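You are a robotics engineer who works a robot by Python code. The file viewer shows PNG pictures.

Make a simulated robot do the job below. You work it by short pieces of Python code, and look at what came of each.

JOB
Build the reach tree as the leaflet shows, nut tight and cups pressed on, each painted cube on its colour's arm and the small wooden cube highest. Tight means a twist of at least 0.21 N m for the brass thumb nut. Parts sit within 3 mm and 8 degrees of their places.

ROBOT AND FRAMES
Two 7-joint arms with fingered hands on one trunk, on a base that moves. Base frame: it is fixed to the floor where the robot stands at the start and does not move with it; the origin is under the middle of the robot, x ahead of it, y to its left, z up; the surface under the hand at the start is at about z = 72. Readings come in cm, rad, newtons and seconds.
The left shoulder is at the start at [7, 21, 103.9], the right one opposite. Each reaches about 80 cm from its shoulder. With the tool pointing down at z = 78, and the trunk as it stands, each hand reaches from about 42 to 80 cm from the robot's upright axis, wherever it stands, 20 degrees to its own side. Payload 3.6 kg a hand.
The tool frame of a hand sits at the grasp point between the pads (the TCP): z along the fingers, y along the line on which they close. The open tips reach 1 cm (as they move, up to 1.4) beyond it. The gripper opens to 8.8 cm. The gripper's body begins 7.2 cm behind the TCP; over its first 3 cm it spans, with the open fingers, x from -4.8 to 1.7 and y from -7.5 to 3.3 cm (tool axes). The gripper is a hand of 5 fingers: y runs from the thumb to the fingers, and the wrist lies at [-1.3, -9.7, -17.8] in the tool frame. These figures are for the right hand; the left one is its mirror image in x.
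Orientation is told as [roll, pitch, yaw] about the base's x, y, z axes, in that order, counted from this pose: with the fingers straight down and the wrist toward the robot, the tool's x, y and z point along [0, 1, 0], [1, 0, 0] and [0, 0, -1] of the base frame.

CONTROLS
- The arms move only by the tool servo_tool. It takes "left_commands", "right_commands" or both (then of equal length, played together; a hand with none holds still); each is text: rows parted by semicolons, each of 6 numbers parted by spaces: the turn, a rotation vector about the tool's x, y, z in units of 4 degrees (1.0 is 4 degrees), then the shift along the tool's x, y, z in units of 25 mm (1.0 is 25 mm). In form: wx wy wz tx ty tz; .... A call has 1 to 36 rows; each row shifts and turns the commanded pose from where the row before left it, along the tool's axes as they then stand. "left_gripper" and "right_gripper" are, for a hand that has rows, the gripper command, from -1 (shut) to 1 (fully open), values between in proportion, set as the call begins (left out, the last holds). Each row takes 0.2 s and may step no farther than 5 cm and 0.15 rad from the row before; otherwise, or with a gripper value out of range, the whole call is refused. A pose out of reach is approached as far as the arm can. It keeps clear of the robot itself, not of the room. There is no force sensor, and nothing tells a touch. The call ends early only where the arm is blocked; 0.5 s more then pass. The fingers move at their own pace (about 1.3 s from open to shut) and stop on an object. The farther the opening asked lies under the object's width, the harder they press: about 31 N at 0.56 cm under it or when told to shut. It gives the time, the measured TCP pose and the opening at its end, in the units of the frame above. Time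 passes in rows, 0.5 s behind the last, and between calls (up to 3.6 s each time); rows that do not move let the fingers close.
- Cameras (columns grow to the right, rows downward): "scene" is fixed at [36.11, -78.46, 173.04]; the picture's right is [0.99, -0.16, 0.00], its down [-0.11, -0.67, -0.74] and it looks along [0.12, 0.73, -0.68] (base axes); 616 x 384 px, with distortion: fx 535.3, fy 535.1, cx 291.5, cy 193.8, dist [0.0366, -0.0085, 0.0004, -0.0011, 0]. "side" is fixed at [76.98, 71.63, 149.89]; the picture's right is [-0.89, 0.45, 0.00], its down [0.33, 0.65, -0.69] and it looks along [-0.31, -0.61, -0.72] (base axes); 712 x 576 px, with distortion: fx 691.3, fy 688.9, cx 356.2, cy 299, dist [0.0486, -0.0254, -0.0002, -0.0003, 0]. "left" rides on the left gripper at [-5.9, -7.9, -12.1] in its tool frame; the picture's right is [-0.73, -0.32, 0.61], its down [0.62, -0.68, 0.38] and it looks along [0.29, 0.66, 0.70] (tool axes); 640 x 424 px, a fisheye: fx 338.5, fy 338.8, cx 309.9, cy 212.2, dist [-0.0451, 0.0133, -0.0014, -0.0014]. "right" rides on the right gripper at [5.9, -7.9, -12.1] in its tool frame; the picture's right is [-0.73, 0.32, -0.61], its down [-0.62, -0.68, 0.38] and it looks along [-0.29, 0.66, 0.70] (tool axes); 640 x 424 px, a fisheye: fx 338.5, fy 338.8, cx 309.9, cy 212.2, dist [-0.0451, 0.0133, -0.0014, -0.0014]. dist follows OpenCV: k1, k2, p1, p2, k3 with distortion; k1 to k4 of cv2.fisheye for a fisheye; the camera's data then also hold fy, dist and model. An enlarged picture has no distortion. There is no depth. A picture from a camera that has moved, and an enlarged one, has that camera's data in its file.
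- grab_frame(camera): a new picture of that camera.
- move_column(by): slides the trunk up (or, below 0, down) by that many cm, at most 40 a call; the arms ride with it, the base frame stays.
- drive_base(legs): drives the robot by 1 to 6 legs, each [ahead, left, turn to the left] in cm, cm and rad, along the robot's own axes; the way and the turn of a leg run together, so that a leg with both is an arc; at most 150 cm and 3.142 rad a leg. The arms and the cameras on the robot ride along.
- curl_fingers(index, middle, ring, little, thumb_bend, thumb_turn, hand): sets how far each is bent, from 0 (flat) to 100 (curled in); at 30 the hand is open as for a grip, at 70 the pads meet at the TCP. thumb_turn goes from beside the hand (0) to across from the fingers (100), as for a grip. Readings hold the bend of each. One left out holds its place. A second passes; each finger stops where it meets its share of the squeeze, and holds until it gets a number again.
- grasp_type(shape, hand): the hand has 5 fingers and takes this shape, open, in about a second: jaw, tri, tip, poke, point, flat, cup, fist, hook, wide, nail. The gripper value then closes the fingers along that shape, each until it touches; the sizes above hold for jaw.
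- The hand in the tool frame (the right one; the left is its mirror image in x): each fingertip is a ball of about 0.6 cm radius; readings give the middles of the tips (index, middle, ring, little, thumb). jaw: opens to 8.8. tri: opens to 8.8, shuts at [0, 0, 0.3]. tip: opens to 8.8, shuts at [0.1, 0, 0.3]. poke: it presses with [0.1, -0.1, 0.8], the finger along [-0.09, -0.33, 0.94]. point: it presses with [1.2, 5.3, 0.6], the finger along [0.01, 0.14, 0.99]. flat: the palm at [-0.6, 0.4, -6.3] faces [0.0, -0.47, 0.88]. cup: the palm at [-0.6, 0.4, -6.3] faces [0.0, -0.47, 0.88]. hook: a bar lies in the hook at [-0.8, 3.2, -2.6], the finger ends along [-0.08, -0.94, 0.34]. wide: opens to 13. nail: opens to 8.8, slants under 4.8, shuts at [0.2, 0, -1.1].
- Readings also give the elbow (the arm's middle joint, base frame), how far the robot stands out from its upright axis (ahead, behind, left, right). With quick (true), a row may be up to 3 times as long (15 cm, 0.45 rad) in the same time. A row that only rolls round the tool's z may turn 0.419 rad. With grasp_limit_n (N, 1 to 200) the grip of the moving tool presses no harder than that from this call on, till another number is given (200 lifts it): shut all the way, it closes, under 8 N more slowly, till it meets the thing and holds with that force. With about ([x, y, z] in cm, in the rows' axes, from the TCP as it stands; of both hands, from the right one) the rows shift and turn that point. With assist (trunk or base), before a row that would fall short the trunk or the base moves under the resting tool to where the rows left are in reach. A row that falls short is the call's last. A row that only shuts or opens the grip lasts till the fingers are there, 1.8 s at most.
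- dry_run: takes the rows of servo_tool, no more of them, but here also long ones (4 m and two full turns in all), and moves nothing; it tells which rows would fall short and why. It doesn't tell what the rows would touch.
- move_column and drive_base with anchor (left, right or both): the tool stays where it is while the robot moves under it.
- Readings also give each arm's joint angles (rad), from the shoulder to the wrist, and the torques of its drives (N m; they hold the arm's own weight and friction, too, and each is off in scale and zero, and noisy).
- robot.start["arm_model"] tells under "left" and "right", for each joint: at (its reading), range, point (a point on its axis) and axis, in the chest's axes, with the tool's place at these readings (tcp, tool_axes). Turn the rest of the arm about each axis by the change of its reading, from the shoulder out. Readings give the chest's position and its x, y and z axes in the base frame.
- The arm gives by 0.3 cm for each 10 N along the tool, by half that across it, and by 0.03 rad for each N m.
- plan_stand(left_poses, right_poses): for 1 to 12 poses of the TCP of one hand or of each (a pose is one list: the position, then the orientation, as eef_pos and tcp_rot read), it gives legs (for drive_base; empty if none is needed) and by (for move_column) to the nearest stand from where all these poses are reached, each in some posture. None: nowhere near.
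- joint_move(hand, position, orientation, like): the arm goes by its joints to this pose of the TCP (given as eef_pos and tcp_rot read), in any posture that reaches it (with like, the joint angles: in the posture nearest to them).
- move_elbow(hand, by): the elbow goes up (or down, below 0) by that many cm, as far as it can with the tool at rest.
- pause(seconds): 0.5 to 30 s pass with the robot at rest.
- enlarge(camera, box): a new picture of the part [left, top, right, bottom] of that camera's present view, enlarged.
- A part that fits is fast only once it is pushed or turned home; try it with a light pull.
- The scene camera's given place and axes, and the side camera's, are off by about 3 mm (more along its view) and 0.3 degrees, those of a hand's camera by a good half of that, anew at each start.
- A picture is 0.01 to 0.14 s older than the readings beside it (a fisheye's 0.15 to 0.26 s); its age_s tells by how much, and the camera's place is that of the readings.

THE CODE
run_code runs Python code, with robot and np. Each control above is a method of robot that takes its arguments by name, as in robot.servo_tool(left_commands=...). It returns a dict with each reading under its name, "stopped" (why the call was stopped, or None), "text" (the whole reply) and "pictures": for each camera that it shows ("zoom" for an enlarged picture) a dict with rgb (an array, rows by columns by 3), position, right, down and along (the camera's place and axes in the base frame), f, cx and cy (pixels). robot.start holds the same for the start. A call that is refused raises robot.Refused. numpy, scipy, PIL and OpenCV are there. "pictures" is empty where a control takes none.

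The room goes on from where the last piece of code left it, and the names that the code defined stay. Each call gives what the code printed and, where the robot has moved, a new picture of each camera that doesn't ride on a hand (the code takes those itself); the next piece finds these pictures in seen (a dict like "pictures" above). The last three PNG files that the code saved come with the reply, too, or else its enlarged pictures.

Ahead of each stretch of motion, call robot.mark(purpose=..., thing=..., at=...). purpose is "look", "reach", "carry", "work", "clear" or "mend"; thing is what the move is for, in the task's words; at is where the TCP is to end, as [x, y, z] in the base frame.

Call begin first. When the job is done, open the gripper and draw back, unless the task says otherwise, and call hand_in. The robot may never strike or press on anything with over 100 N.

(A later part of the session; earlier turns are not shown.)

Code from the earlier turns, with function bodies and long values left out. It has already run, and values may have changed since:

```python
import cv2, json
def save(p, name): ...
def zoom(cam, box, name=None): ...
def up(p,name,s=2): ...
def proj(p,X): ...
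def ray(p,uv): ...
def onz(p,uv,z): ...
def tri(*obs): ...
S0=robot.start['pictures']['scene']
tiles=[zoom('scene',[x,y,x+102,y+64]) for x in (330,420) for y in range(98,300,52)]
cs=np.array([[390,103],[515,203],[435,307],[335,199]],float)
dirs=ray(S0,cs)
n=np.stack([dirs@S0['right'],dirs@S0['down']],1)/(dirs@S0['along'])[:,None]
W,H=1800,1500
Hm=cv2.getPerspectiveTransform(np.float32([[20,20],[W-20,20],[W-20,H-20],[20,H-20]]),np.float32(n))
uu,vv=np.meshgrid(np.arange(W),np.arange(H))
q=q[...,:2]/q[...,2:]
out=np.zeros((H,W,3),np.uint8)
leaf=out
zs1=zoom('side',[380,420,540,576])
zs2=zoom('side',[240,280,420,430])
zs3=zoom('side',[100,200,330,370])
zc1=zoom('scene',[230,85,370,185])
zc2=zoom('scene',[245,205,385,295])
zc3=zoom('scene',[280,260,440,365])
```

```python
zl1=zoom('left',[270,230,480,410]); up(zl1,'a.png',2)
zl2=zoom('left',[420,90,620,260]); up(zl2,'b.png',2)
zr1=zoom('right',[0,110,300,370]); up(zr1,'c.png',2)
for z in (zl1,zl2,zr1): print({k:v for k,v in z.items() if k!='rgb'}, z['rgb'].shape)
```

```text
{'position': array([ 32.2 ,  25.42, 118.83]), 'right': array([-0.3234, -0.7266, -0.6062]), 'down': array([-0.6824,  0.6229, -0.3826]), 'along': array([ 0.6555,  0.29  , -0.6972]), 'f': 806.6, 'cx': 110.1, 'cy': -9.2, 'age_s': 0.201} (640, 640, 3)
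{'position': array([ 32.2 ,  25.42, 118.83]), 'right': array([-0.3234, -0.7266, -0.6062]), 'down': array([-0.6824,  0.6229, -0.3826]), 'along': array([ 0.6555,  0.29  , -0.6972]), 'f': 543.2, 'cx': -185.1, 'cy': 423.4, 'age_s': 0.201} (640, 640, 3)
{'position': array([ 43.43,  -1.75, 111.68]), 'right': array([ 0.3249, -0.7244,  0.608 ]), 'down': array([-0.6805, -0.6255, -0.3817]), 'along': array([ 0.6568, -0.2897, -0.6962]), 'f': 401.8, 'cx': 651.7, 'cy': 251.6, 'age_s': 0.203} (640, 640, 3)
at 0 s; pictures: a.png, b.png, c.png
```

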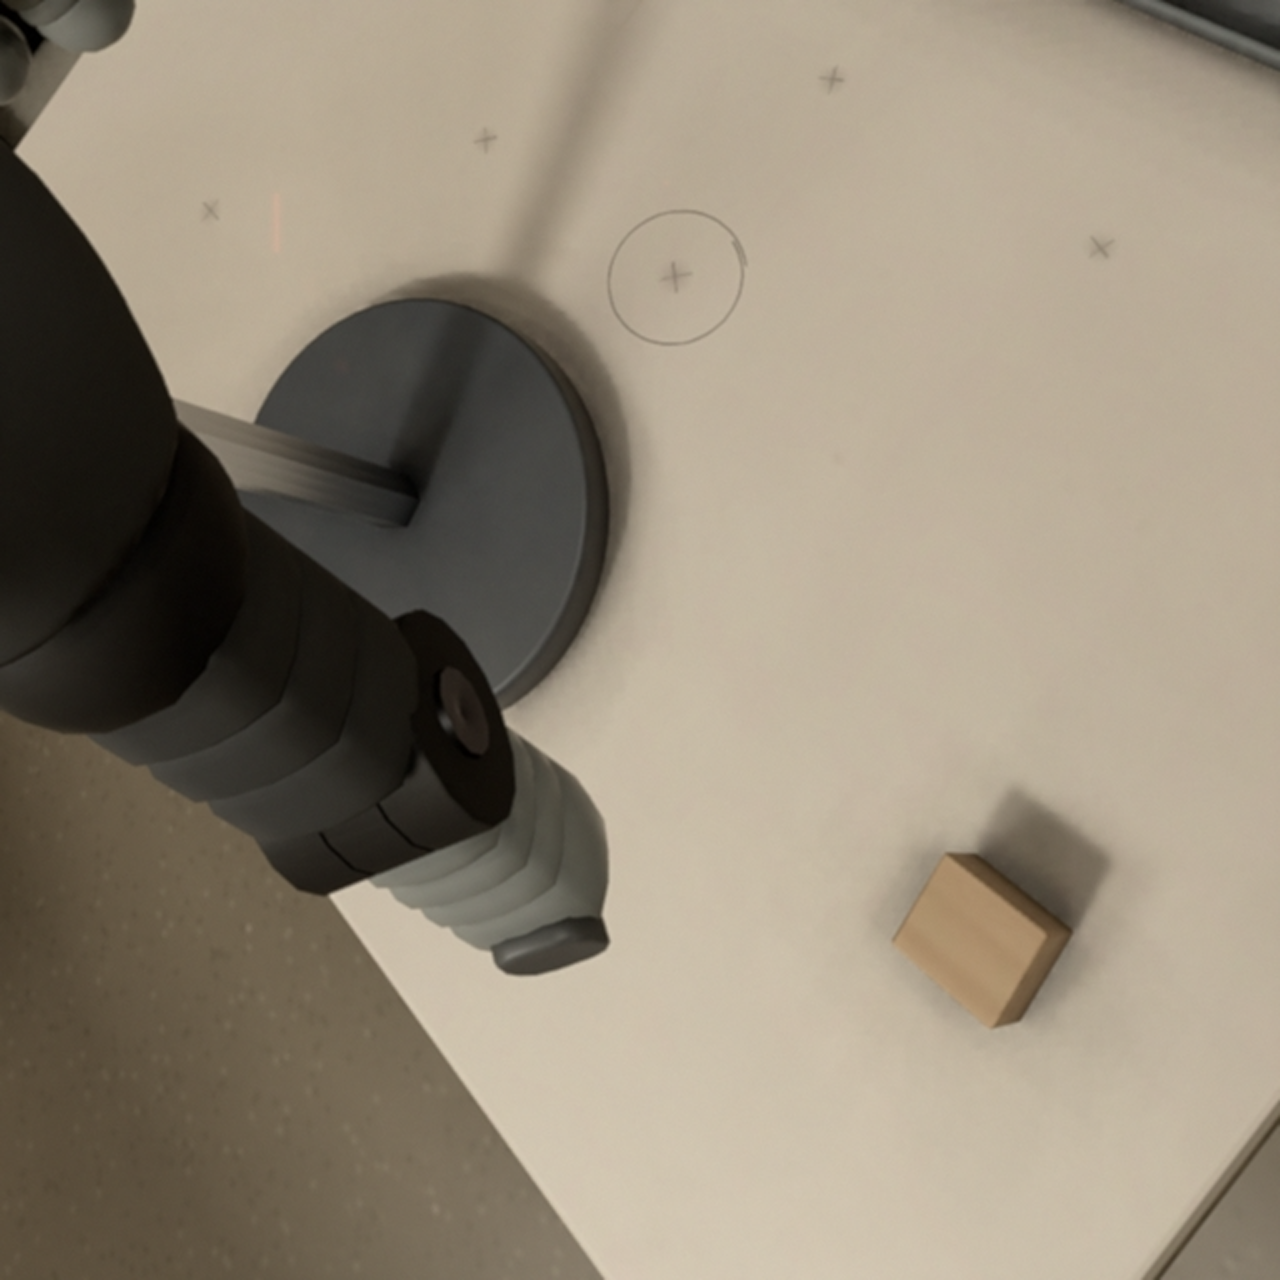

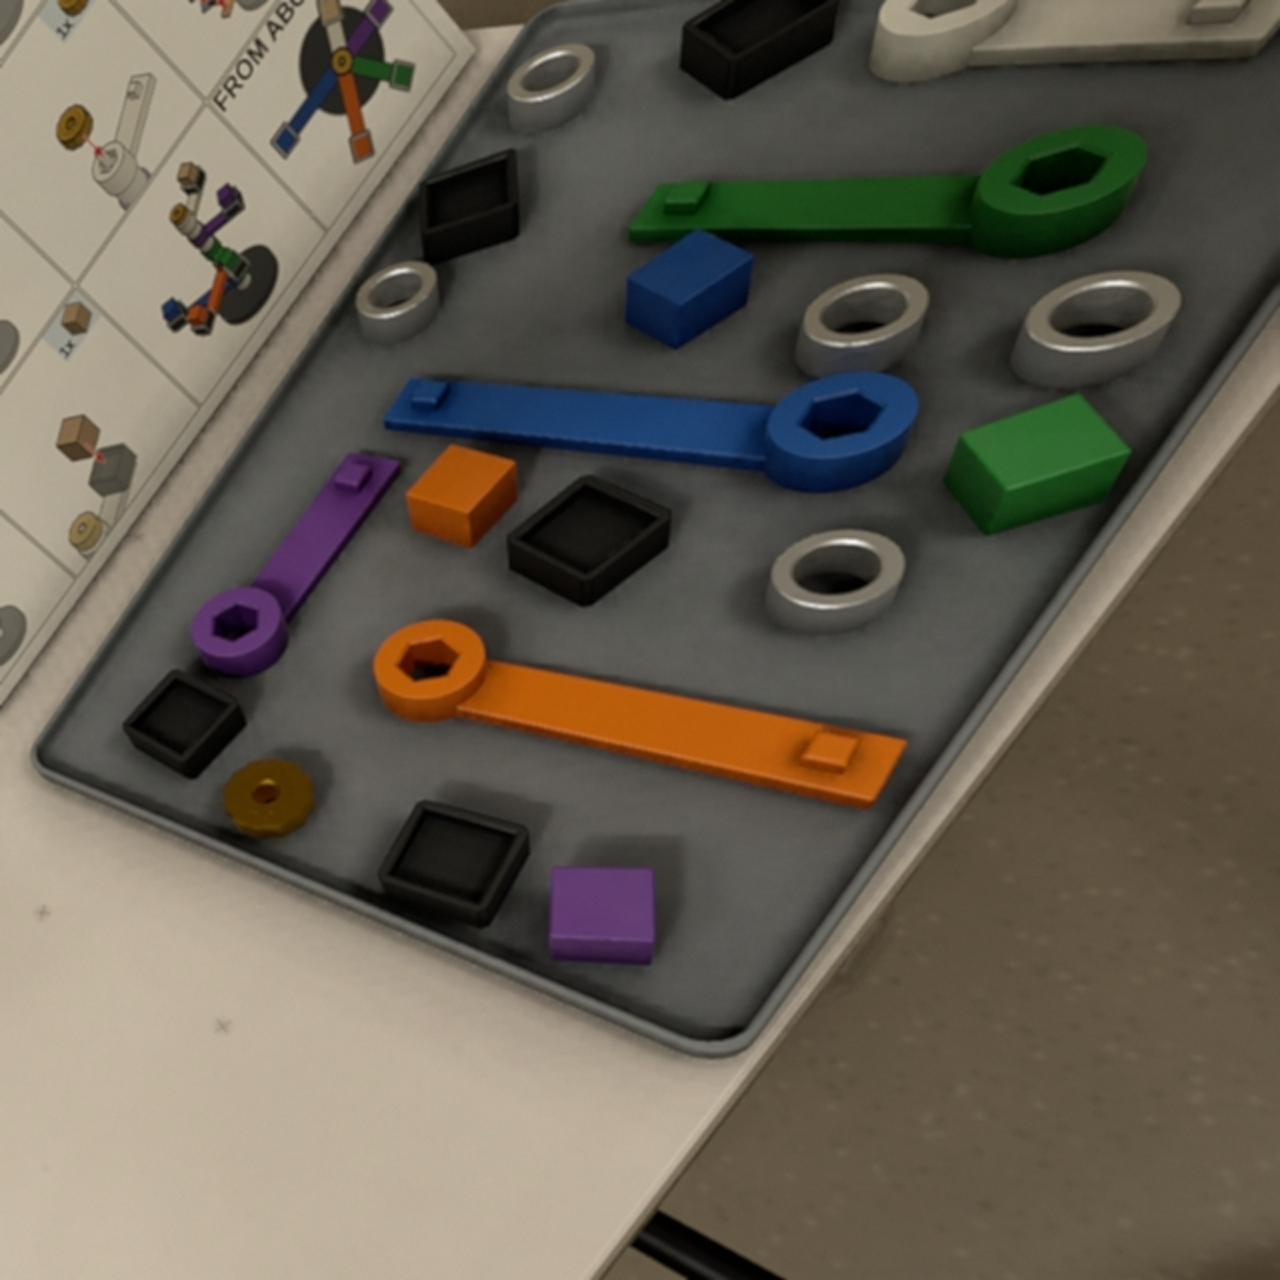

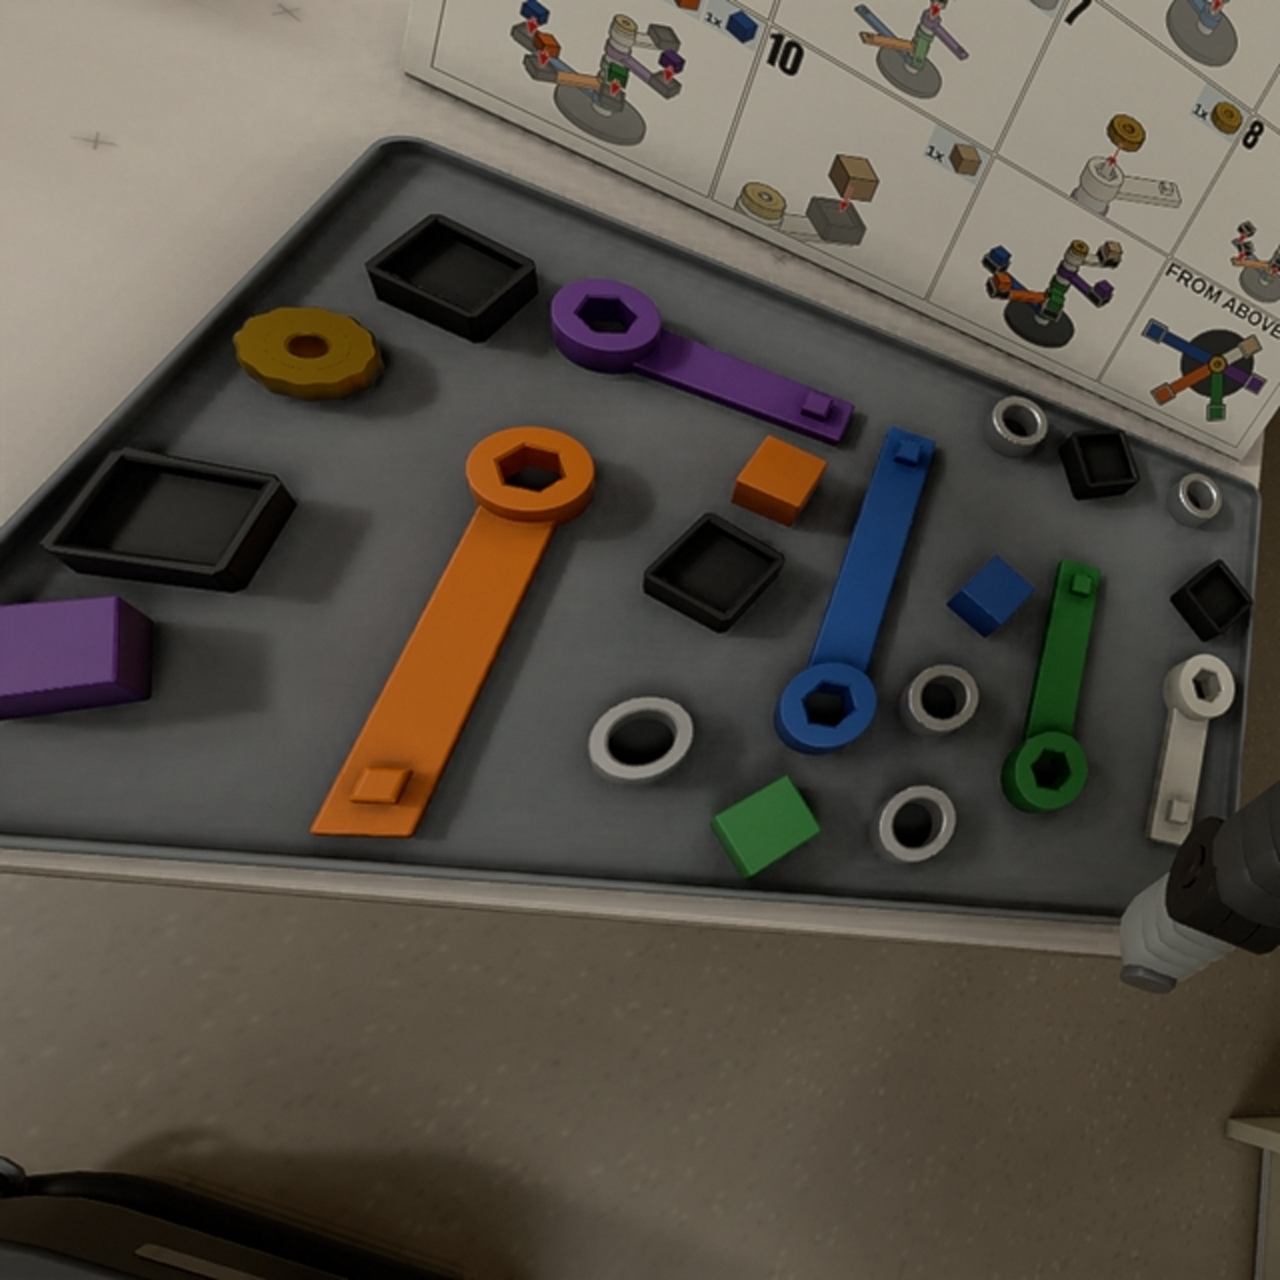

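```python
def U(u,v,s): return ((u+.5)/s-.5,(v+.5)/s-.5)
Z=dict(zs1=(zs1,1.5,'side'),zs2=(zs2,1.5,'side'),zs3=(zs3,1.8,'side'),zc1=(zc1,2,'scene'),zc2=(zc2,2,'scene'),zc3=(zc3,2,'scene'),zl1=(zl1,2,'left'),zl2=(zl2,2,'left'),zr1=(zr1,2,'right'))
pts={
'stud':dict(zs1=(584,168),zc1=(448.5,88)),
'hubO':dict(zs2=(393,327),zc2=(544,294),zl2=(430,660),zr1=(531,468)),
'hubP':dict(zs2=(197,510),zc2=(740,191),zl2=(237,622),zr1=(606,314)),
'hubB':dict(zs3=(998,463),zc2=(578,658),zl2=(843,414),zr1=(828,703)),
'hubG':dict(zs3=(793,290),zc3=(394,397),zl2=(1061,169),zr1=(1050,767)),
'hubW':dict(zs3=(470,270),zc3=(702,505),zr1=(1205,684)),
'pegO':dict(zs2=(663,91),zc2=(228,470),zl2=(832,746),zr1=(378,785)),
'pegP':dict(zs3=(748,831),zc2=(885,381),zl2=(353,472),zr1=(818,403)),
'pegB':dict(zs3=(660,735),zc2=(950,488),zl2=(429,389),zr1=(908,449)),
'pegG':dict(zs3=(542,479),zc3=(650,275),zl2=(687,193),zr1=(1082,582)),
'pegW':dict(zs3=(655,184),zc3=(508,600),zr1=(1179,810)),
'nut':dict(zs2=(534,538),zc2=(488,132),zl2=(266,792),zr1=(306,345)),
's1':dict(zs3=(1193,517),zc2=(405,566),zl2=(838,568),zr1=(641,738)),
's2':dict(zs3=(861,422),zc3=(360,246),zl2=(866,310),zr1=(943,697)),
's3':dict(zs3=(985,325),zc3=(222,323),zl2=(1102,311),zr1=(917,823)),
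's4':dict(zs3=(433,716),zc3=(752,58),zl2=(398,286),zr1=(1020,421)),
's5':dict(zs3=(182,510),zc3=(971,305),zl2=(551,72),zr1=(1200,495)),
'x1':dict(zs2=(891,710),zc2=(263,42),zl2=(223,1026),zl1=(1101,247)),
'x2':dict(zc1=(811,497),zl1=(210,210)),
'x3':dict(zc1=(741,684),zl1=(485,139)),
'xc':dict(zs1=(135,345),zl1=(675,275)),
}
for k,o in pts.items():
    X,e=tri(*[(Z[n][0],U(*uv,Z[n][1])) for n,uv in o.items()])
    print(k,X.round(2),np.round(e,2))
```

```text
stud [52.47 46.13 94.04] [0.09 0.09]
hubO [54.34 10.93 74.33] [0.12 0.15 0.07 0.21]
hubP [60.86 14.08 74.38] [0.11 0.17 0.05 0.22]
hubB [52.83 -2.43 74.42] [0.13 0.13 0.13 0.23]
hubG [ 55.39 -11.72  74.43] [0.13 0.15 0.14 0.3 ]
hubW [ 63.47 -16.76  74.36] [0.14 0.16 0.23]
pegO [44.42  6.19 73.75] [0.11 0.11 0.11 0.17]
pegP [63.55  6.52 73.84] [0.16 0.19 0.09 0.23]
pegB [64.44  2.34 73.84] [0.15 0.2  0.15 0.24]
pegG [64.23 -8.2  73.83] [0.15 0.15 0.09 0.25]
pegW [ 57.27 -18.65  73.84] [0.15 0.13 0.21]
nut [53.95 18.19 73.93] [0.14 0.2  0.04 0.19]
s1 [48.77  1.7  74.11] [0.11 0.13 0.09 0.19]
s2 [55.54 -5.96 74.15] [0.12 0.12 0.11 0.22]
s3 [50.85 -8.13 74.13] [0.09 0.1  0.11 0.21]
s4 [69.58 -0.63 74.22] [0.14 0.19 0.14 0.23]
s5 [ 73.48 -11.11  74.22] [0.11 0.16 0.09 0.23]
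x1 [47.96 25.2  71.82] [0.12 0.12 0.07 0.07]
x2 [67.46 49.48 71.56] [0.21 0.21]
x3 [62.42 38.47 71.56] [0.16 0.16]
xc [54.12 35.35 72.11] [0.05 0.05]
at 0 s; pictures: none, as the robot has not moved
```

```python
from scipy.spatial.transform import Rotation as Rot
from scipy.optimize import least_squares
from scipy import ndimage as ndi
FULL={c:robot.grab_frame(camera=c)['pictures'][c] for c in ('scene','side','left','right')}
def zat(cam,X,half=None,name=None,full=None):
    p=full or robot.grab_frame(camera=cam)['pictures'][cam]
    h,w=p['rgb'].shape[:2]
    uv=proj(p,X); dist=np.linalg.norm(np.array(X)-p['position'])
    hp=0 if half is None else half*p['f']/dist
    hy=max(hp,h/12); hx=hy*w/h
    if p.get('model')=='fisheye': hx=hy=max(hp,30)
    cx=np.clip(uv[0],hx,w-hx); cy=np.clip(uv[1],hy,h-hy)
    z=zoom(cam,np.round([cx-hx,cy-hy,cx+hx,cy+hy]),name); z['cam']=cam
    return z
def crop(p,X,half,size=600,gain=1.0):
    uv=proj(p,X); s=np.linalg.norm(proj(p,np.array(X)+p['right']*0.1)-uv)*10
    k=size/(2*half*s)
    M=np.array([[k,0,size/2-k*uv[0]],[0,k,size/2-k*uv[1]]])
    im=cv2.warpAffine(p['rgb'],M,(size,size),flags=cv2.INTER_CUBIC)
    return np.clip(im*gain,0,255).astype(np.uint8),M
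za=zat('side',[52.47,46.13,93]); zb=zat('scene',[52.47,46.13,93]); zc=zat('side',[52.47,46.13,74])
print(za['f'],zb['f'])
ia,Ma=crop(za,[52.47,46.13,93],2,800); ib,Mb=crop(zb,[52.47,46.13,93],2,800,1.5)
save(np.hstack([ia,ib]),'a.png')
zd=zat('side',[54.34,10.93,74.3]); ze=zat('side',[48.77,1.7,74.1])
save(np.hstack([crop(zd,[54.34,10.93,74.3],3,800)[0],crop(ze,[48.77,1.7,74.1],3,800)[0]]),'b.png')
up(leaf[740:1010,1040:1300],'c.png',3)
```

```text
4151.6 3224.6
at 0 s; pictures: a.png, b.png, c.png
```

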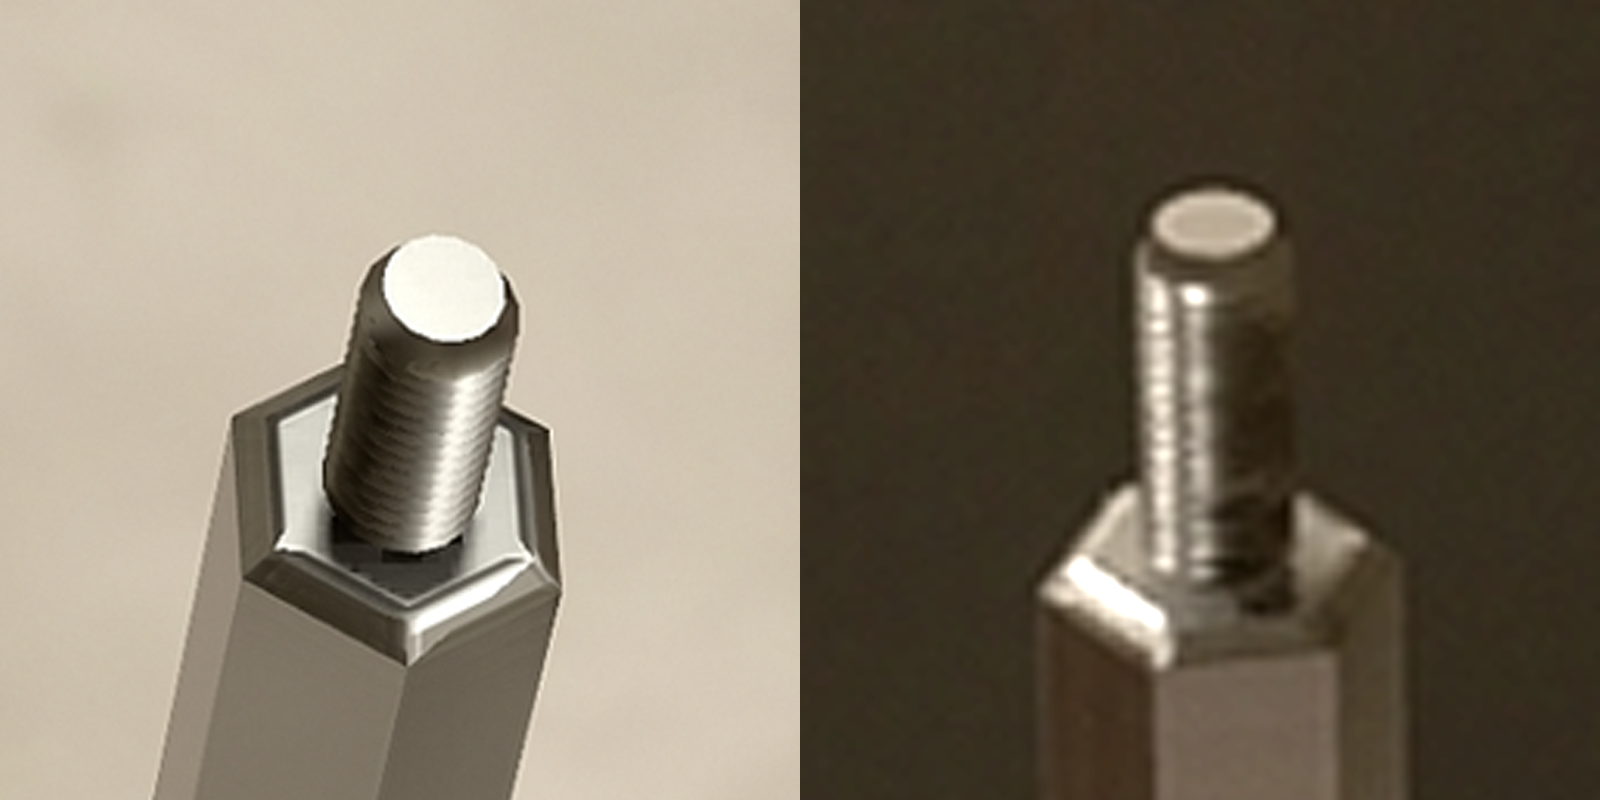

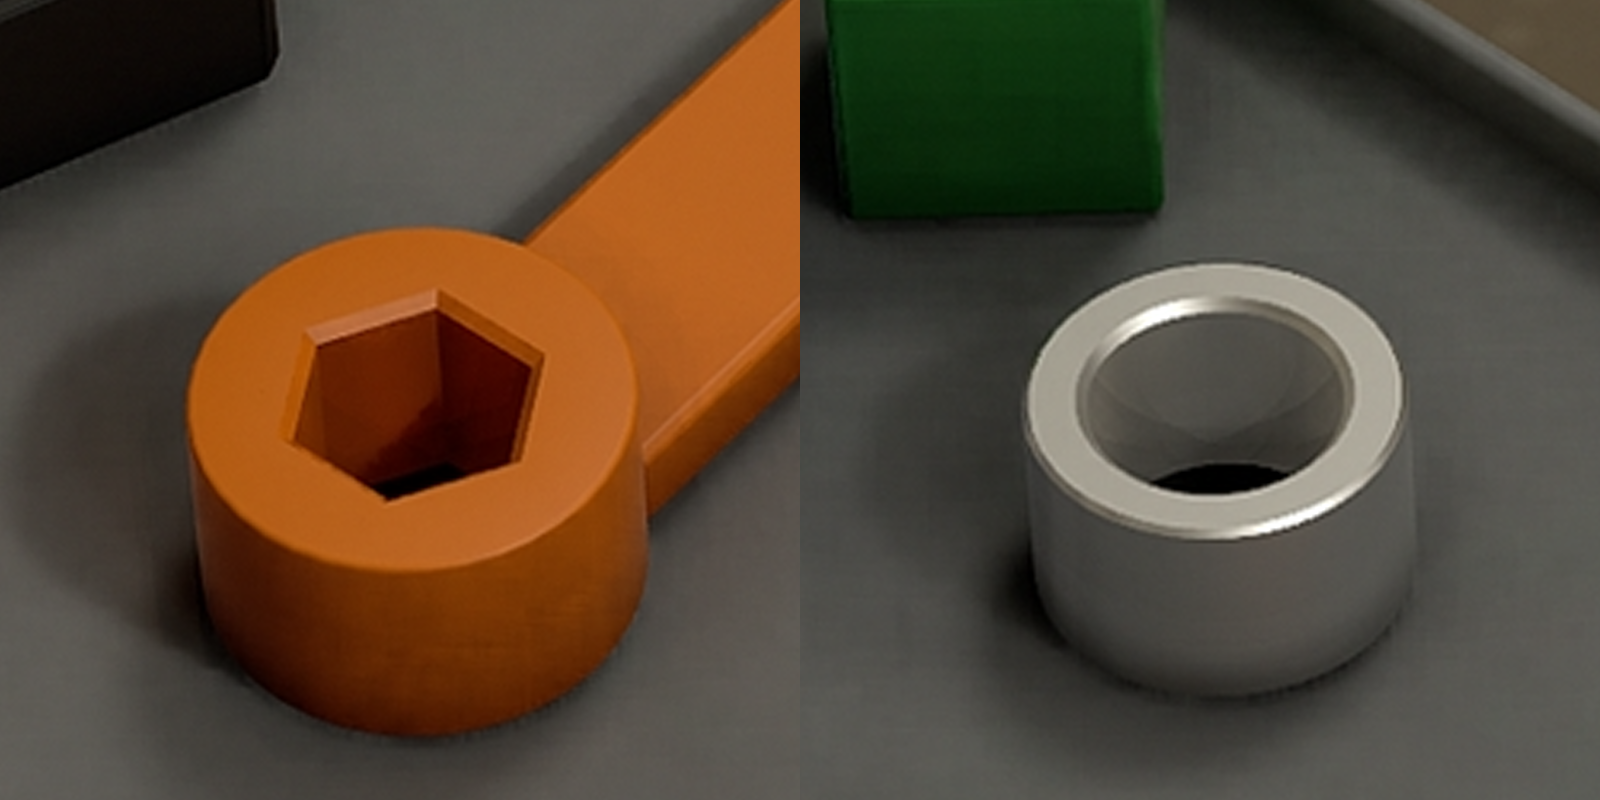

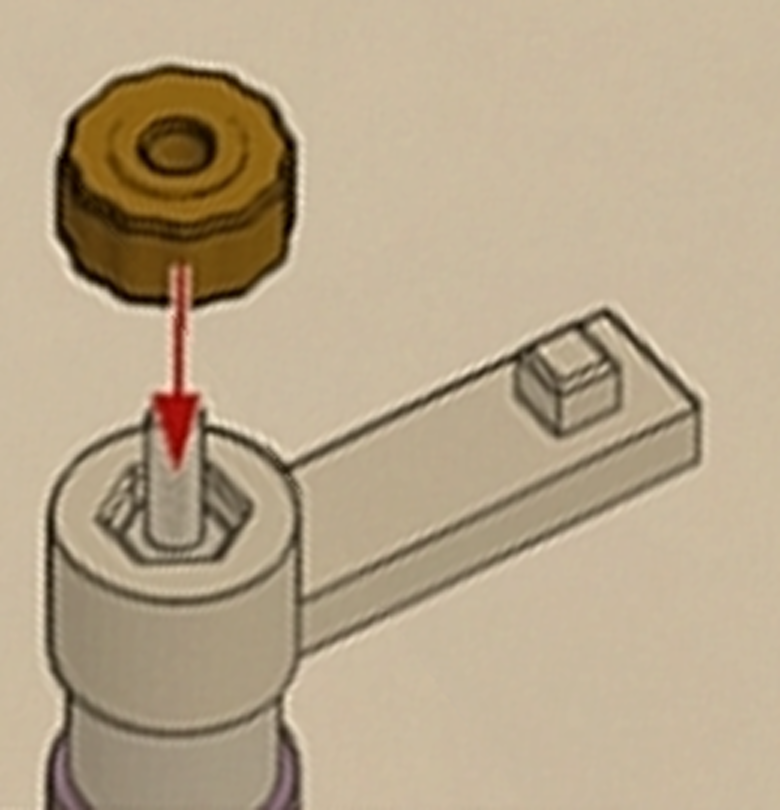

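```python
import os
LIB=r'''
def seg(a,b,step=0.12,trim=0.1):
    a=np.array(a,float);b=np.array(b,float);L=np.linalg.norm(b-a);t=(b-a)/L
    n=max(2,int((L-2*trim)/step)+1);s=np.linspace(trim,L-trim,n)
    return a+s[:,None]*t,np.tile(t,(n,1))
def segn(a,b,n,tr=0.1):
    a=np.array(a,float);b=np.array(b,float);s=np.linspace(tr,1-tr,n)
    return a+s[:,None]*(b-a),np.tile((b-a)/np.linalg.norm(b-a),(n,1))
def circ(r,z,n=72,c=(0,0)):
    a=np.arange(n)*2*np.pi/n
    return np.c_[c[0]+r*np.cos(a),c[1]+r*np.sin(a),np.full(n,z)],np.c_[-np.sin(a),np.cos(a),np.zeros(n)]
def poly(af,z,k,n=7,c=(0,0),a0=0,tr=0.15):
    R=af/2/np.cos(np.pi/k);a=a0+np.pi/k+np.arange(k+1)*2*np.pi/k
    V=np.c_[c[0]+R*np.cos(a),c[1]+R*np.sin(a),np.full(k+1,z)]
    return [segn(V[i],V[i+1],n,tr) for i in range(k)]
def polyv(af,z0,z1,k,n=7,c=(0,0),a0=0,tr=0.15):
    R=af/2/np.cos(np.pi/k);a=a0+np.pi/k+np.arange(k)*2*np.pi/k
    return [segn([c[0]+R*np.cos(x),c[1]+R*np.sin(x),z0],[c[0]+R*np.cos(x),c[1]+R*np.sin(x),z1],n,tr) for x in a]
def sil(r,z0,z1,C,n=8):
    a=np.arctan2(C[1],C[0]);d=np.arccos(min(1,r/np.hypot(C[0],C[1])))
    return [segn([r*np.cos(a+s*d),r*np.sin(a+s*d),z0],[r*np.cos(a+s*d),r*np.sin(a+s*d),z1],n) for s in(1,-1)]
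def hexd(P,a0=0):
    return np.max([np.abs(P[...,0]*np.cos(a+a0)+P[...,1]*np.sin(a+a0)) for a in(0,np.pi/3,2*np.pi/3)],0)
E=0.015
def m_arm(d,C):   # origin: middle of hub's underside, x toward the peg
    R,h,w,t,L,e=d['R'],d['h'],d['w']/2,d['t'],d['L'],d['L']+d['e'];b=d['b']
    ed=[circ(R,h),circ(R,0)]+sil(R,0,h,C)+poly(d['af'],h,6,a0=d.get('a0',0))+poly(d['af'],0,6,a0=d.get('a0',0))
    for s in(1,-1):
        for z in(b,t): ed.append(segn([R,s*w,z],[e,s*w,z],36,0.03))
    for z in(b,t): ed.append(segn([e,-w,z],[e,w,z],10))
    ed+=poly(d['pg'],t,4,4,(L,0),tr=.2)+poly(d['pt'],d['ph'],4,4,(L,0),tr=.2)
    def ins(P):
        x,y,z=P[...,0],P[...,1],P[...,2];r=np.hypot(x,y)
        return ((r<R-E)&(z>E)&(z<h-E)&(hexd(P,d.get('a0',0))>d['af']/2+E))|((x>1.2)&(x<e-E)&(abs(y)<w-E)&(z>b+E)&(z<t-E))|((abs(x-L)<d['pt']/2-E)&(abs(y)<d['pt']/2-E)&(z>t-.1)&(z<d['ph']-E))
    return ed,ins
def m_ring(d,C):
    R,h,Ri=d['R'],d['h'],d['Ri']
    ed=[circ(d['Rt'],h),circ(Ri,h),circ(R,0.04)]+sil(R,0,h,C)
    def ins(P):
        r=np.hypot(P[...,0],P[...,1]);z=P[...,2]
        return (r<R-E)&(r>Ri+E)&(z>E)&(z<h-0.06)
    return ed,ins
def m_cube(d,C):
    a=d['a'];ed=poly(a,a,4,14,tr=.1)+poly(a,0,4,14,tr=.1)+polyv(a,0,a,4,14,tr=.1)
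    return ed,lambda P:(abs(P[...,0])<a/2-E)&(abs(P[...,1])<a/2-E)&(P[...,2]>E)&(P[...,2]<a-E)
def m_cup(d,C):
    a,h=d['a'],d['h'];ed=poly(d['at'],h,4,16,tr=.12)+poly(d['ai'],h,4,16,tr=.12)+poly(a,0,4,16,tr=.12)+polyv(a-d['c'],0,h,4,8,tr=.15)
    def ins(P):
        m=np.maximum(abs(P[...,0]),abs(P[...,1]));z=P[...,2]
        return (m<a/2-d['c']/2-E)&(z>E)&(z<h-0.03)&((m>d['ai']/2+E)|(z<1))
    return ed,ins
def m_post(d,C):  # origin: stud's top
    hs,hb=-d['hs'],-d['hb']
    ed=[circ(d['rt'],0,24)]+sil(d['rs'],-1.8,-.3,C)+poly(d['af'],hs,6)+polyv(d['af'],hb,hs,6,40,tr=.02)+poly(d['af'],hb,6)+[circ(d['R'],hb,120)]
    def ins(P):
        r=np.hypot(P[...,0],P[...,1]);z=P[...,2]
        return ((r<d['rs']-E)&(z<-.2))|((hexd(P)<d['af']/2-E)&(z<hs-E))|((hexd(P)<d['af']/2-.2)&(z<hs+.15))
    return ed,ins
def m_nut(d,C):
    R,h=d['R'],d['h'];ed=[circ(d['Rt'],h),circ(d['Ri'],h,36),circ(R,0.1)]+sil(R,0,h,C)
    return ed,lambda P:(np.hypot(P[...,0],P[...,1])<R-E)&(P[...,2]>E)&(P[...,2]<h-.15)
def samples(model,d,R,t,C,vis=False):
    Cl=R.T@(C-t);ed,ins=model(d,Cl)
    P=np.vstack([e[0] for e in ed]);T=np.vstack([e[1] for e in ed])
    if not vis: return P@R.T+t
    v=Cl-P;v/=np.linalg.norm(v,axis=1,keepdims=True)
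    s=np.r_[np.arange(0.05,3,0.05),np.arange(3,22,0.2)]
    ok=~ins(P[:,None]+v[:,None]*s[None,:,None]).any(1)
    return P@R.T+t,T@R.T,ok
def prep(p):
    if '_f' not in p:
        p['_f']=ndi.gaussian_filter(np.sqrt(p['rgb'].astype(np.float32)+4)*16,(0.8,0.8,0))
    return p['_f']
def find_edges(p,P,T,rng,thr=1.5):
    im=prep(p);H,W=im.shape[:2]
    uv=proj(p,P);t=proj(p,P+0.01*T)-uv;tl=np.linalg.norm(t,axis=1,keepdims=True);t/=tl;n=np.c_[-t[:,1],t[:,0]]
    dv=P-p['position'];dv/=np.linalg.norm(dv,axis=1,keepdims=True);N=np.cross(dv,T);N/=np.linalg.norm(N,axis=1,keepdims=True)
    sc=np.abs(((proj(p,P+0.01*N)-uv)*n).sum(1))*100
    r=max(2.0,rng*np.median(sc));s=np.arange(-r-1,r+1.01,0.25)
    prof=0
    for k in(-2,-1,0,1,2):
        q=uv[:,None]+n[:,None]*s[None,:,None]+t[:,None]*k
        prof=prof+cv2.remap(im,q[...,0].astype(np.float32),q[...,1].astype(np.float32),cv2.INTER_CUBIC)/5
    g=np.linalg.norm(prof[:,8:]-prof[:,:-8],axis=2)/2;s=s[4:-4]
    pk=np.zeros_like(g,bool);pk[:,1:-1]=(g[:,1:-1]>=g[:,:-2])&(g[:,1:-1]>g[:,2:])
    score=np.where(pk,np.sqrt(g)*np.exp(-0.5*(s/(0.7*r))**2),0);i=score.argmax(1);j=np.arange(len(P));gm=g[j,i]
    ok=(score[j,i]>0)&(gm>thr)&(uv[:,0]>r+3)&(uv[:,0]<W-r-3)&(uv[:,1]>r+3)&(uv[:,1]<H-r-3)
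    if 'mask' in p:
        ui=np.clip(uv.round().astype(int),0,[W-1,H-1]);ok&=p['mask'][ui[:,1],ui[:,0]]
    return uv+n*s[i][:,None],n,ok,np.minimum(1,gm/6),sc
def Rz(a): return Rot.from_euler('z',a,degrees=True).as_matrix()
def fit(model,d,R,t,pics,dof='xyza',free=(),rngs=(.35,.2,.1,.06,.05),prior=None,keep=None):
    d=dict(d);R=np.array(R);t=np.array(t,float);ix=['xyzrpa'.index(c) for c in dof]
    def unpack(x):
        v=np.zeros(6);v[ix]=x[:len(ix)];dd=dict(d)
        for k,u in zip(free,x[len(ix):]):dd[k]=d[k]+u
        return dd,Rot.from_rotvec(v[3:]*0.2).as_matrix()@R,t+v[:3]
    for rng in rngs:
        M=[]
        for p in pics:
            P,T,ok=samples(model,d,R,t,p['position'],True);e,n,o2,w,sc=find_edges(p,P,T,rng);ok&=o2
            if keep is not None: ok&=keep((P-t)@R,p)
            M.append((p,ok,e[ok],n[ok],w[ok]*p.get('w',1),sc[ok]))
        def res(x):
            dd,RR,tt=unpack(x)
            return np.concatenate([((proj(p,samples(model,dd,RR,tt,p['position'])[ok])-e)*n).sum(1)/sc*w for p,ok,e,n,w,sc in M]+[x*0.02])
        s=least_squares(res,np.zeros(len(ix)+len(free)),loss='cauchy',f_scale=max(rng/4,.015),diff_step=None,x_scale=0.1)
        d,R,t=unpack(s.x)
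    return dict(model=model,d=d,R=R,t=t,M=M,mad=float(np.median(np.abs(s.fun))),yaw=float(np.degrees(np.arctan2(R[1,0],R[0,0]))),n=[int(m[1].sum()) for m in M])
def overlay(f,pics,X=None,half=3,size=500,gain=1.3):
    out=[]
    for p in pics:
        im,M=crop(p,f['t'] if X is None else X,half,size,gain)
        for g in (f,):
            P,T,ok=samples(g['model'],g['d'],g['R'],g['t'],p['position'],True)
            for q in proj(p,P[ok])@M[:,:2].T+M[:,2]:
                if abs(q).max()<5000: cv2.circle(im,(int(q[0]*16),int(q[1]*16)),18,(0,255,255),-1,cv2.LINE_AA,4)
        out.append(im)
    return np.hstack(out)
'''
exec(LIB)
DA=dict(R=1.7,h=2.0,w=2.0,t=0.8,b=0.0,L=11.0,e=1.2,af=1.8,pg=0.9,pt=0.75,ph=1.4)
zo=[zat(c,[50,9,73.3],7) for c in('side','scene','right','left')]
fs=[]
for p in zo[:2]:
    f=fit(m_arm,DA,Rz(205.5),[54.34,10.93,72.33],[p],'xya',free=('R','h','w','t','e','af','pg','pt','ph','L'))
    print(f['t'].round(3),round(f['yaw'],2),{k:round(v,3) for k,v in f['d'].items()},f['mad'],f['n']); fs.append(f)
save(np.hstack([overlay(f,[p],[49.5,9,73.3],7,900) for f,p in zip(fs,zo)]),'a.png')
```

```text
[54.244 10.931 72.33 ] -154.57 {'R': np.float64(1.685), 'h': np.float64(1.941), 'w': np.float64(2.12), 't': np.float64(0.736), 'b': 0.0, 'L': np.float64(11.041), 'e': np.float64(1.348), 'af': np.float64(1.583), 'pg': np.float64(0.983), 'pt': np.float64(0.915), 'ph': np.float64(1.29)} 0.005057405932173109 [294]
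[54.329 10.714 72.33 ] -154.69 {'R': np.float64(1.677), 'h': np.float64(1.988), 'w': np.float64(2.135), 't': np.float64(0.74), 'b': 0.0, 'L': np.float64(10.984), 'e': np.float64(1.353), 'af': np.float64(1.823), 'pg': np.float64(0.925), 'pt': np.float64(0.871), 'ph': np.float64(1.582)} 0.007572643203473223 [307]
at 0 s; pictures: a.png
```

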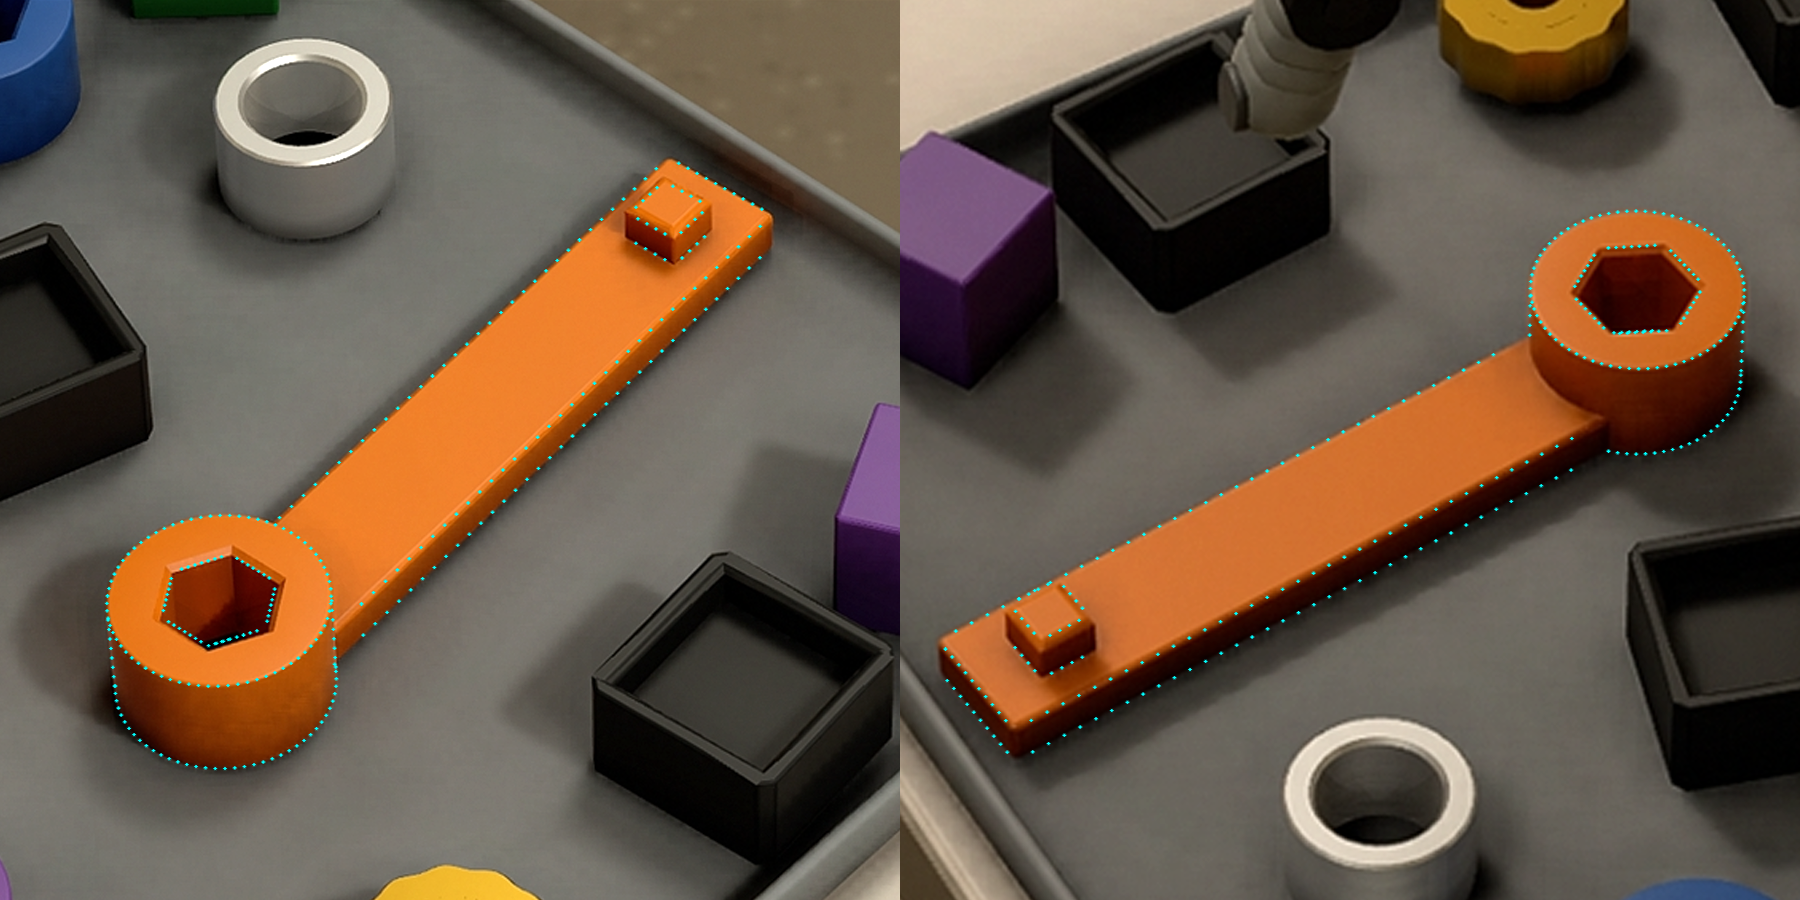

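```python
DA=dict(R=1.69,h=1.98,w=2.16,t=0.77,b=0.03,L=11.0,e=1.38,af=1.82,pg=1.0,pt=0.85,ph=1.48)
DR=dict(R=1.44,Rt=1.40,Ri=1.04,h=1.8); DQ=dict(a=2.47); DC=dict(a=3.5,at=3.45,ai=3.0,h=2.0,c=0.12); DN=dict(R=1.55,Rt=1.5,Ri=.47,h=1.4)
ZT=72.35
def c2(a,b): 
    X,e=tri((Z[a[0]][0],U(*a[1:],Z[a[0]][1])),(Z[b[0]][0],U(*b[1:],Z[b[0]][1]))); return X
sq={ # two top corners (adjacent) and opposite, in scene zooms
'cubeP':('zc2',[(164,210),(230,241),(181,293),(116,261)],2.5),
'cubeO':('zc2',[(703,391),(780,369),(818,427),(738,449)],2.5),
'cubeB':('zc3',[(476,155),(554,153),(564,213),(482,215)],2.5),
'cubeG':('zc3',[(88,163),(163,177),(143,241),(67,226)],2.5),
'cubeW':('zl1',[(950,853),(1051,931),(994,1028),(893,940)],2.15),
'c1':('zs2',[(695,298),(802,359),(725,442),(616,376)],2.0),
'c2':('zs2',[(354,534),(440,617),(328,690),(244,603)],2.0),
'c3':('zs2',[(291,98),(351,176),(236,226),(178,146)],2.0),
'c4':('zc3',[(820,108),(912,148),(868,220),(772,177)],2.0),
'c5':('zc3',[(799,381),(913,394),(915,487),(795,474)],2.0)}
OB={}
for k,(n,c,h) in sq.items():
    Q=np.array([onz(Z[n][0],U(*q,Z[n][1]),ZT+h) for q in c]); m=Q.mean(0); e=np.roll(Q,-1,0)-Q
    a=np.degrees(np.angle(np.sum(np.exp(4j*np.arctan2(e[:,1],e[:,0])))))/4
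    print(k,m.round(2),round(a,1),np.linalg.norm(e,axis=1).round(2))
    OB[k]=dict(model=m_cube if 'cube' in k else m_cup,d=DQ if 'cube' in k else DC,R=Rz(a),t=np.r_[m[:2],ZT+h-(2.5 if 'cube' in k else 2)])
P3={k:tri(*[(Z[n][0],U(*uv,Z[n][1])) for n,uv in o.items()])[0] for k,o in pts.items()}
for c,L in zip('BOGPW',(12.5,11,9.5,8,6.5)):
    v=P3['peg'+c]-P3['hub'+c]; print(c,np.hypot(*v[:2]))
    OB['arm'+c]=dict(model=m_arm,d=dict(DA,L=L),R=Rz(np.degrees(np.arctan2(v[1],v[0]))),t=np.r_[P3['hub'+c][:2],ZT])
for k in('s1','s2','s3','s4','s5'): OB[k]=dict(model=m_ring,d=DR,R=np.eye(3),t=np.r_[P3[k][:2],ZT])
OB['nut']=dict(model=m_nut,d=DN,R=np.eye(3),t=np.r_[P3['nut'][:2],ZT])
DP=dict(rt=.3,rs=.4,af=1.6,hs=2.15,hb=20,R=6.5)
OB['post']=dict(model=m_post,d=DP,R=Rz(40),t=P3['stud'])
PIC0={}
def cen(o):
    if o['model'] is m_arm: return o['t']+o['R'][:,0]*o['d']['L']/2+[0,0,1], o['d']['L']/2+2.5
    if o['model'] is m_post: return o['t']-[0,0,11],12
    return o['t']+[0,0,1],3.5
for k,o in OB.items():
    X,h=cen(o); PIC0[k]={}
    for c in FULL:
        uv=proj(FULL[c],X); H,W=FULL[c]['rgb'].shape[:2]
        if 0<uv[0]<W and 0<uv[1]<H and not(c=='right' and k in('post','cubeW')) and not(c=='scene' and k=='cubeW'):
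            try: PIC0[k][c]=zat(c,X,h,full=FULL[c])
            except Exception as ex: print(k,c,ex)
rows=[]
for k,fr,dof in(('c3',('a','at','ai','h'),'xya'),('s1',('R','Rt','Ri','h'),'xy'),('cubeO',('a',),'xya'),('cubeW',('a',),'xya'),('nut',('R','Rt','Ri','h'),'xy')):
    o=OB[k]; ims=[]
    for c in('side','scene','left'):
        if c not in PIC0[k]: ims.append(np.zeros((350,350,3),np.uint8)); continue
        f=fit(o['model'],o['d'],o['R'],o['t'],[PIC0[k][c]],dof,free=fr)
        print(k,c,f['t'].round(2),round(f['yaw'],1),{a:round(float(b),3) for a,b in f['d'].items()},round(f['mad'],3))
        ims.append(overlay(f,[PIC0[k][c]],f['t']+[0,0,1],3,350,1.8))
    rows.append(np.vstack(ims))
save(np.hstack(rows),'a.png')
```

```text
cubeP [43.81 13.66 74.85] -42.0 [2.35 2.47 2.32 2.44]
cubeO [59.47  4.96 74.85] 12.2 [2.39 2.37 2.44 2.33]
cubeB [60.76 -5.09 74.85] -7.4 [2.45 2.33 2.54 2.33]
cubeG [48.26 -3.76 74.85] -23.2 [2.4  2.54 2.41 2.52]
cubeW [35.92 37.22 74.5 ] 24.9 [2.4  2.49 2.5  2.43]
c1 [47.83 15.73 74.35] 25.8 [3.3  3.25 3.38 3.2 ]
c2 [58.85 18.37 74.35] 13.3 [3.24 3.23 3.25 3.18]
c3 [54.9   4.32 74.35] 4.7 [3.28 3.31 3.27 3.3 ]
c4 [71.12 -5.53 74.35] -41.3 [3.13 3.33 3.23 3.32]
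c5 [ 68.54 -15.28  74.35] -17.2 [3.37 3.26 3.47 3.29]
B 12.550908302208475
O 10.989398874475226
G 9.513448195406667
P 8.021776284311315
W 6.489090618908227
c3 side [54.91  4.23 72.35] 2.9 {'a': 3.399, 'at': 3.426, 'ai': 3.426, 'h': 1.883, 'c': 0.12} 0.002
c3 scene [55.01  4.05 72.35] 3.1 {'a': 3.445, 'at': 3.365, 'ai': 3.059, 'h': 1.892, 'c': 0.12} 0.006
c3 left [55.01  4.17 72.35] 2.9 {'a': 3.342, 'at': 3.409, 'ai': 2.748, 'h': 1.944, 'c': 0.12} 0.009
s1 side [48.66  1.72 72.35] 0.0 {'R': 1.452, 'Rt': 1.401, 'Ri': 1.044, 'h': 1.773} 0.001
s1 scene [48.76  1.54 72.35] 0.0 {'R': 1.44, 'Rt': 1.406, 'Ri': 1.025, 'h': 1.795} 0.009
s1 left [48.85  1.55 72.35] 0.0 {'R': 1.464, 'Rt': 1.46, 'Ri': 0.968, 'h': 1.57} 0.005
cubeO side [59.41  5.14 72.35] 12.2 {'a': 2.44} 0.006
cubeO scene [59.5   4.96 72.35] 11.7 {'a': 2.443} 0.01
cubeO left [59.59  5.06 72.35] 13.6 {'a': 2.449} 0.011
cubeW side [35.96 37.29 72.  ] 25.0 {'a': 2.459} 0.004
cubeW left [35.93 37.31 72.  ] 25.1 {'a': 2.485} 0.009
nut side [53.77 18.04 72.35] 0.0 {'R': 1.473, 'Rt': 1.491, 'Ri': 0.515, 'h': 1.347} 0.011
nut scene [53.99 18.31 72.35] 0.0 {'R': 1.576, 'Rt': 1.488, 'Ri': 0.496, 'h': 1.179} 0.01
nut left [53.91 18.2  72.35] 0.0 {'R': 1.479, 'Rt': 1.489, 'Ri': 0.434, 'h': 1.684} 0.008
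at 0 s; pictures: a.png
```

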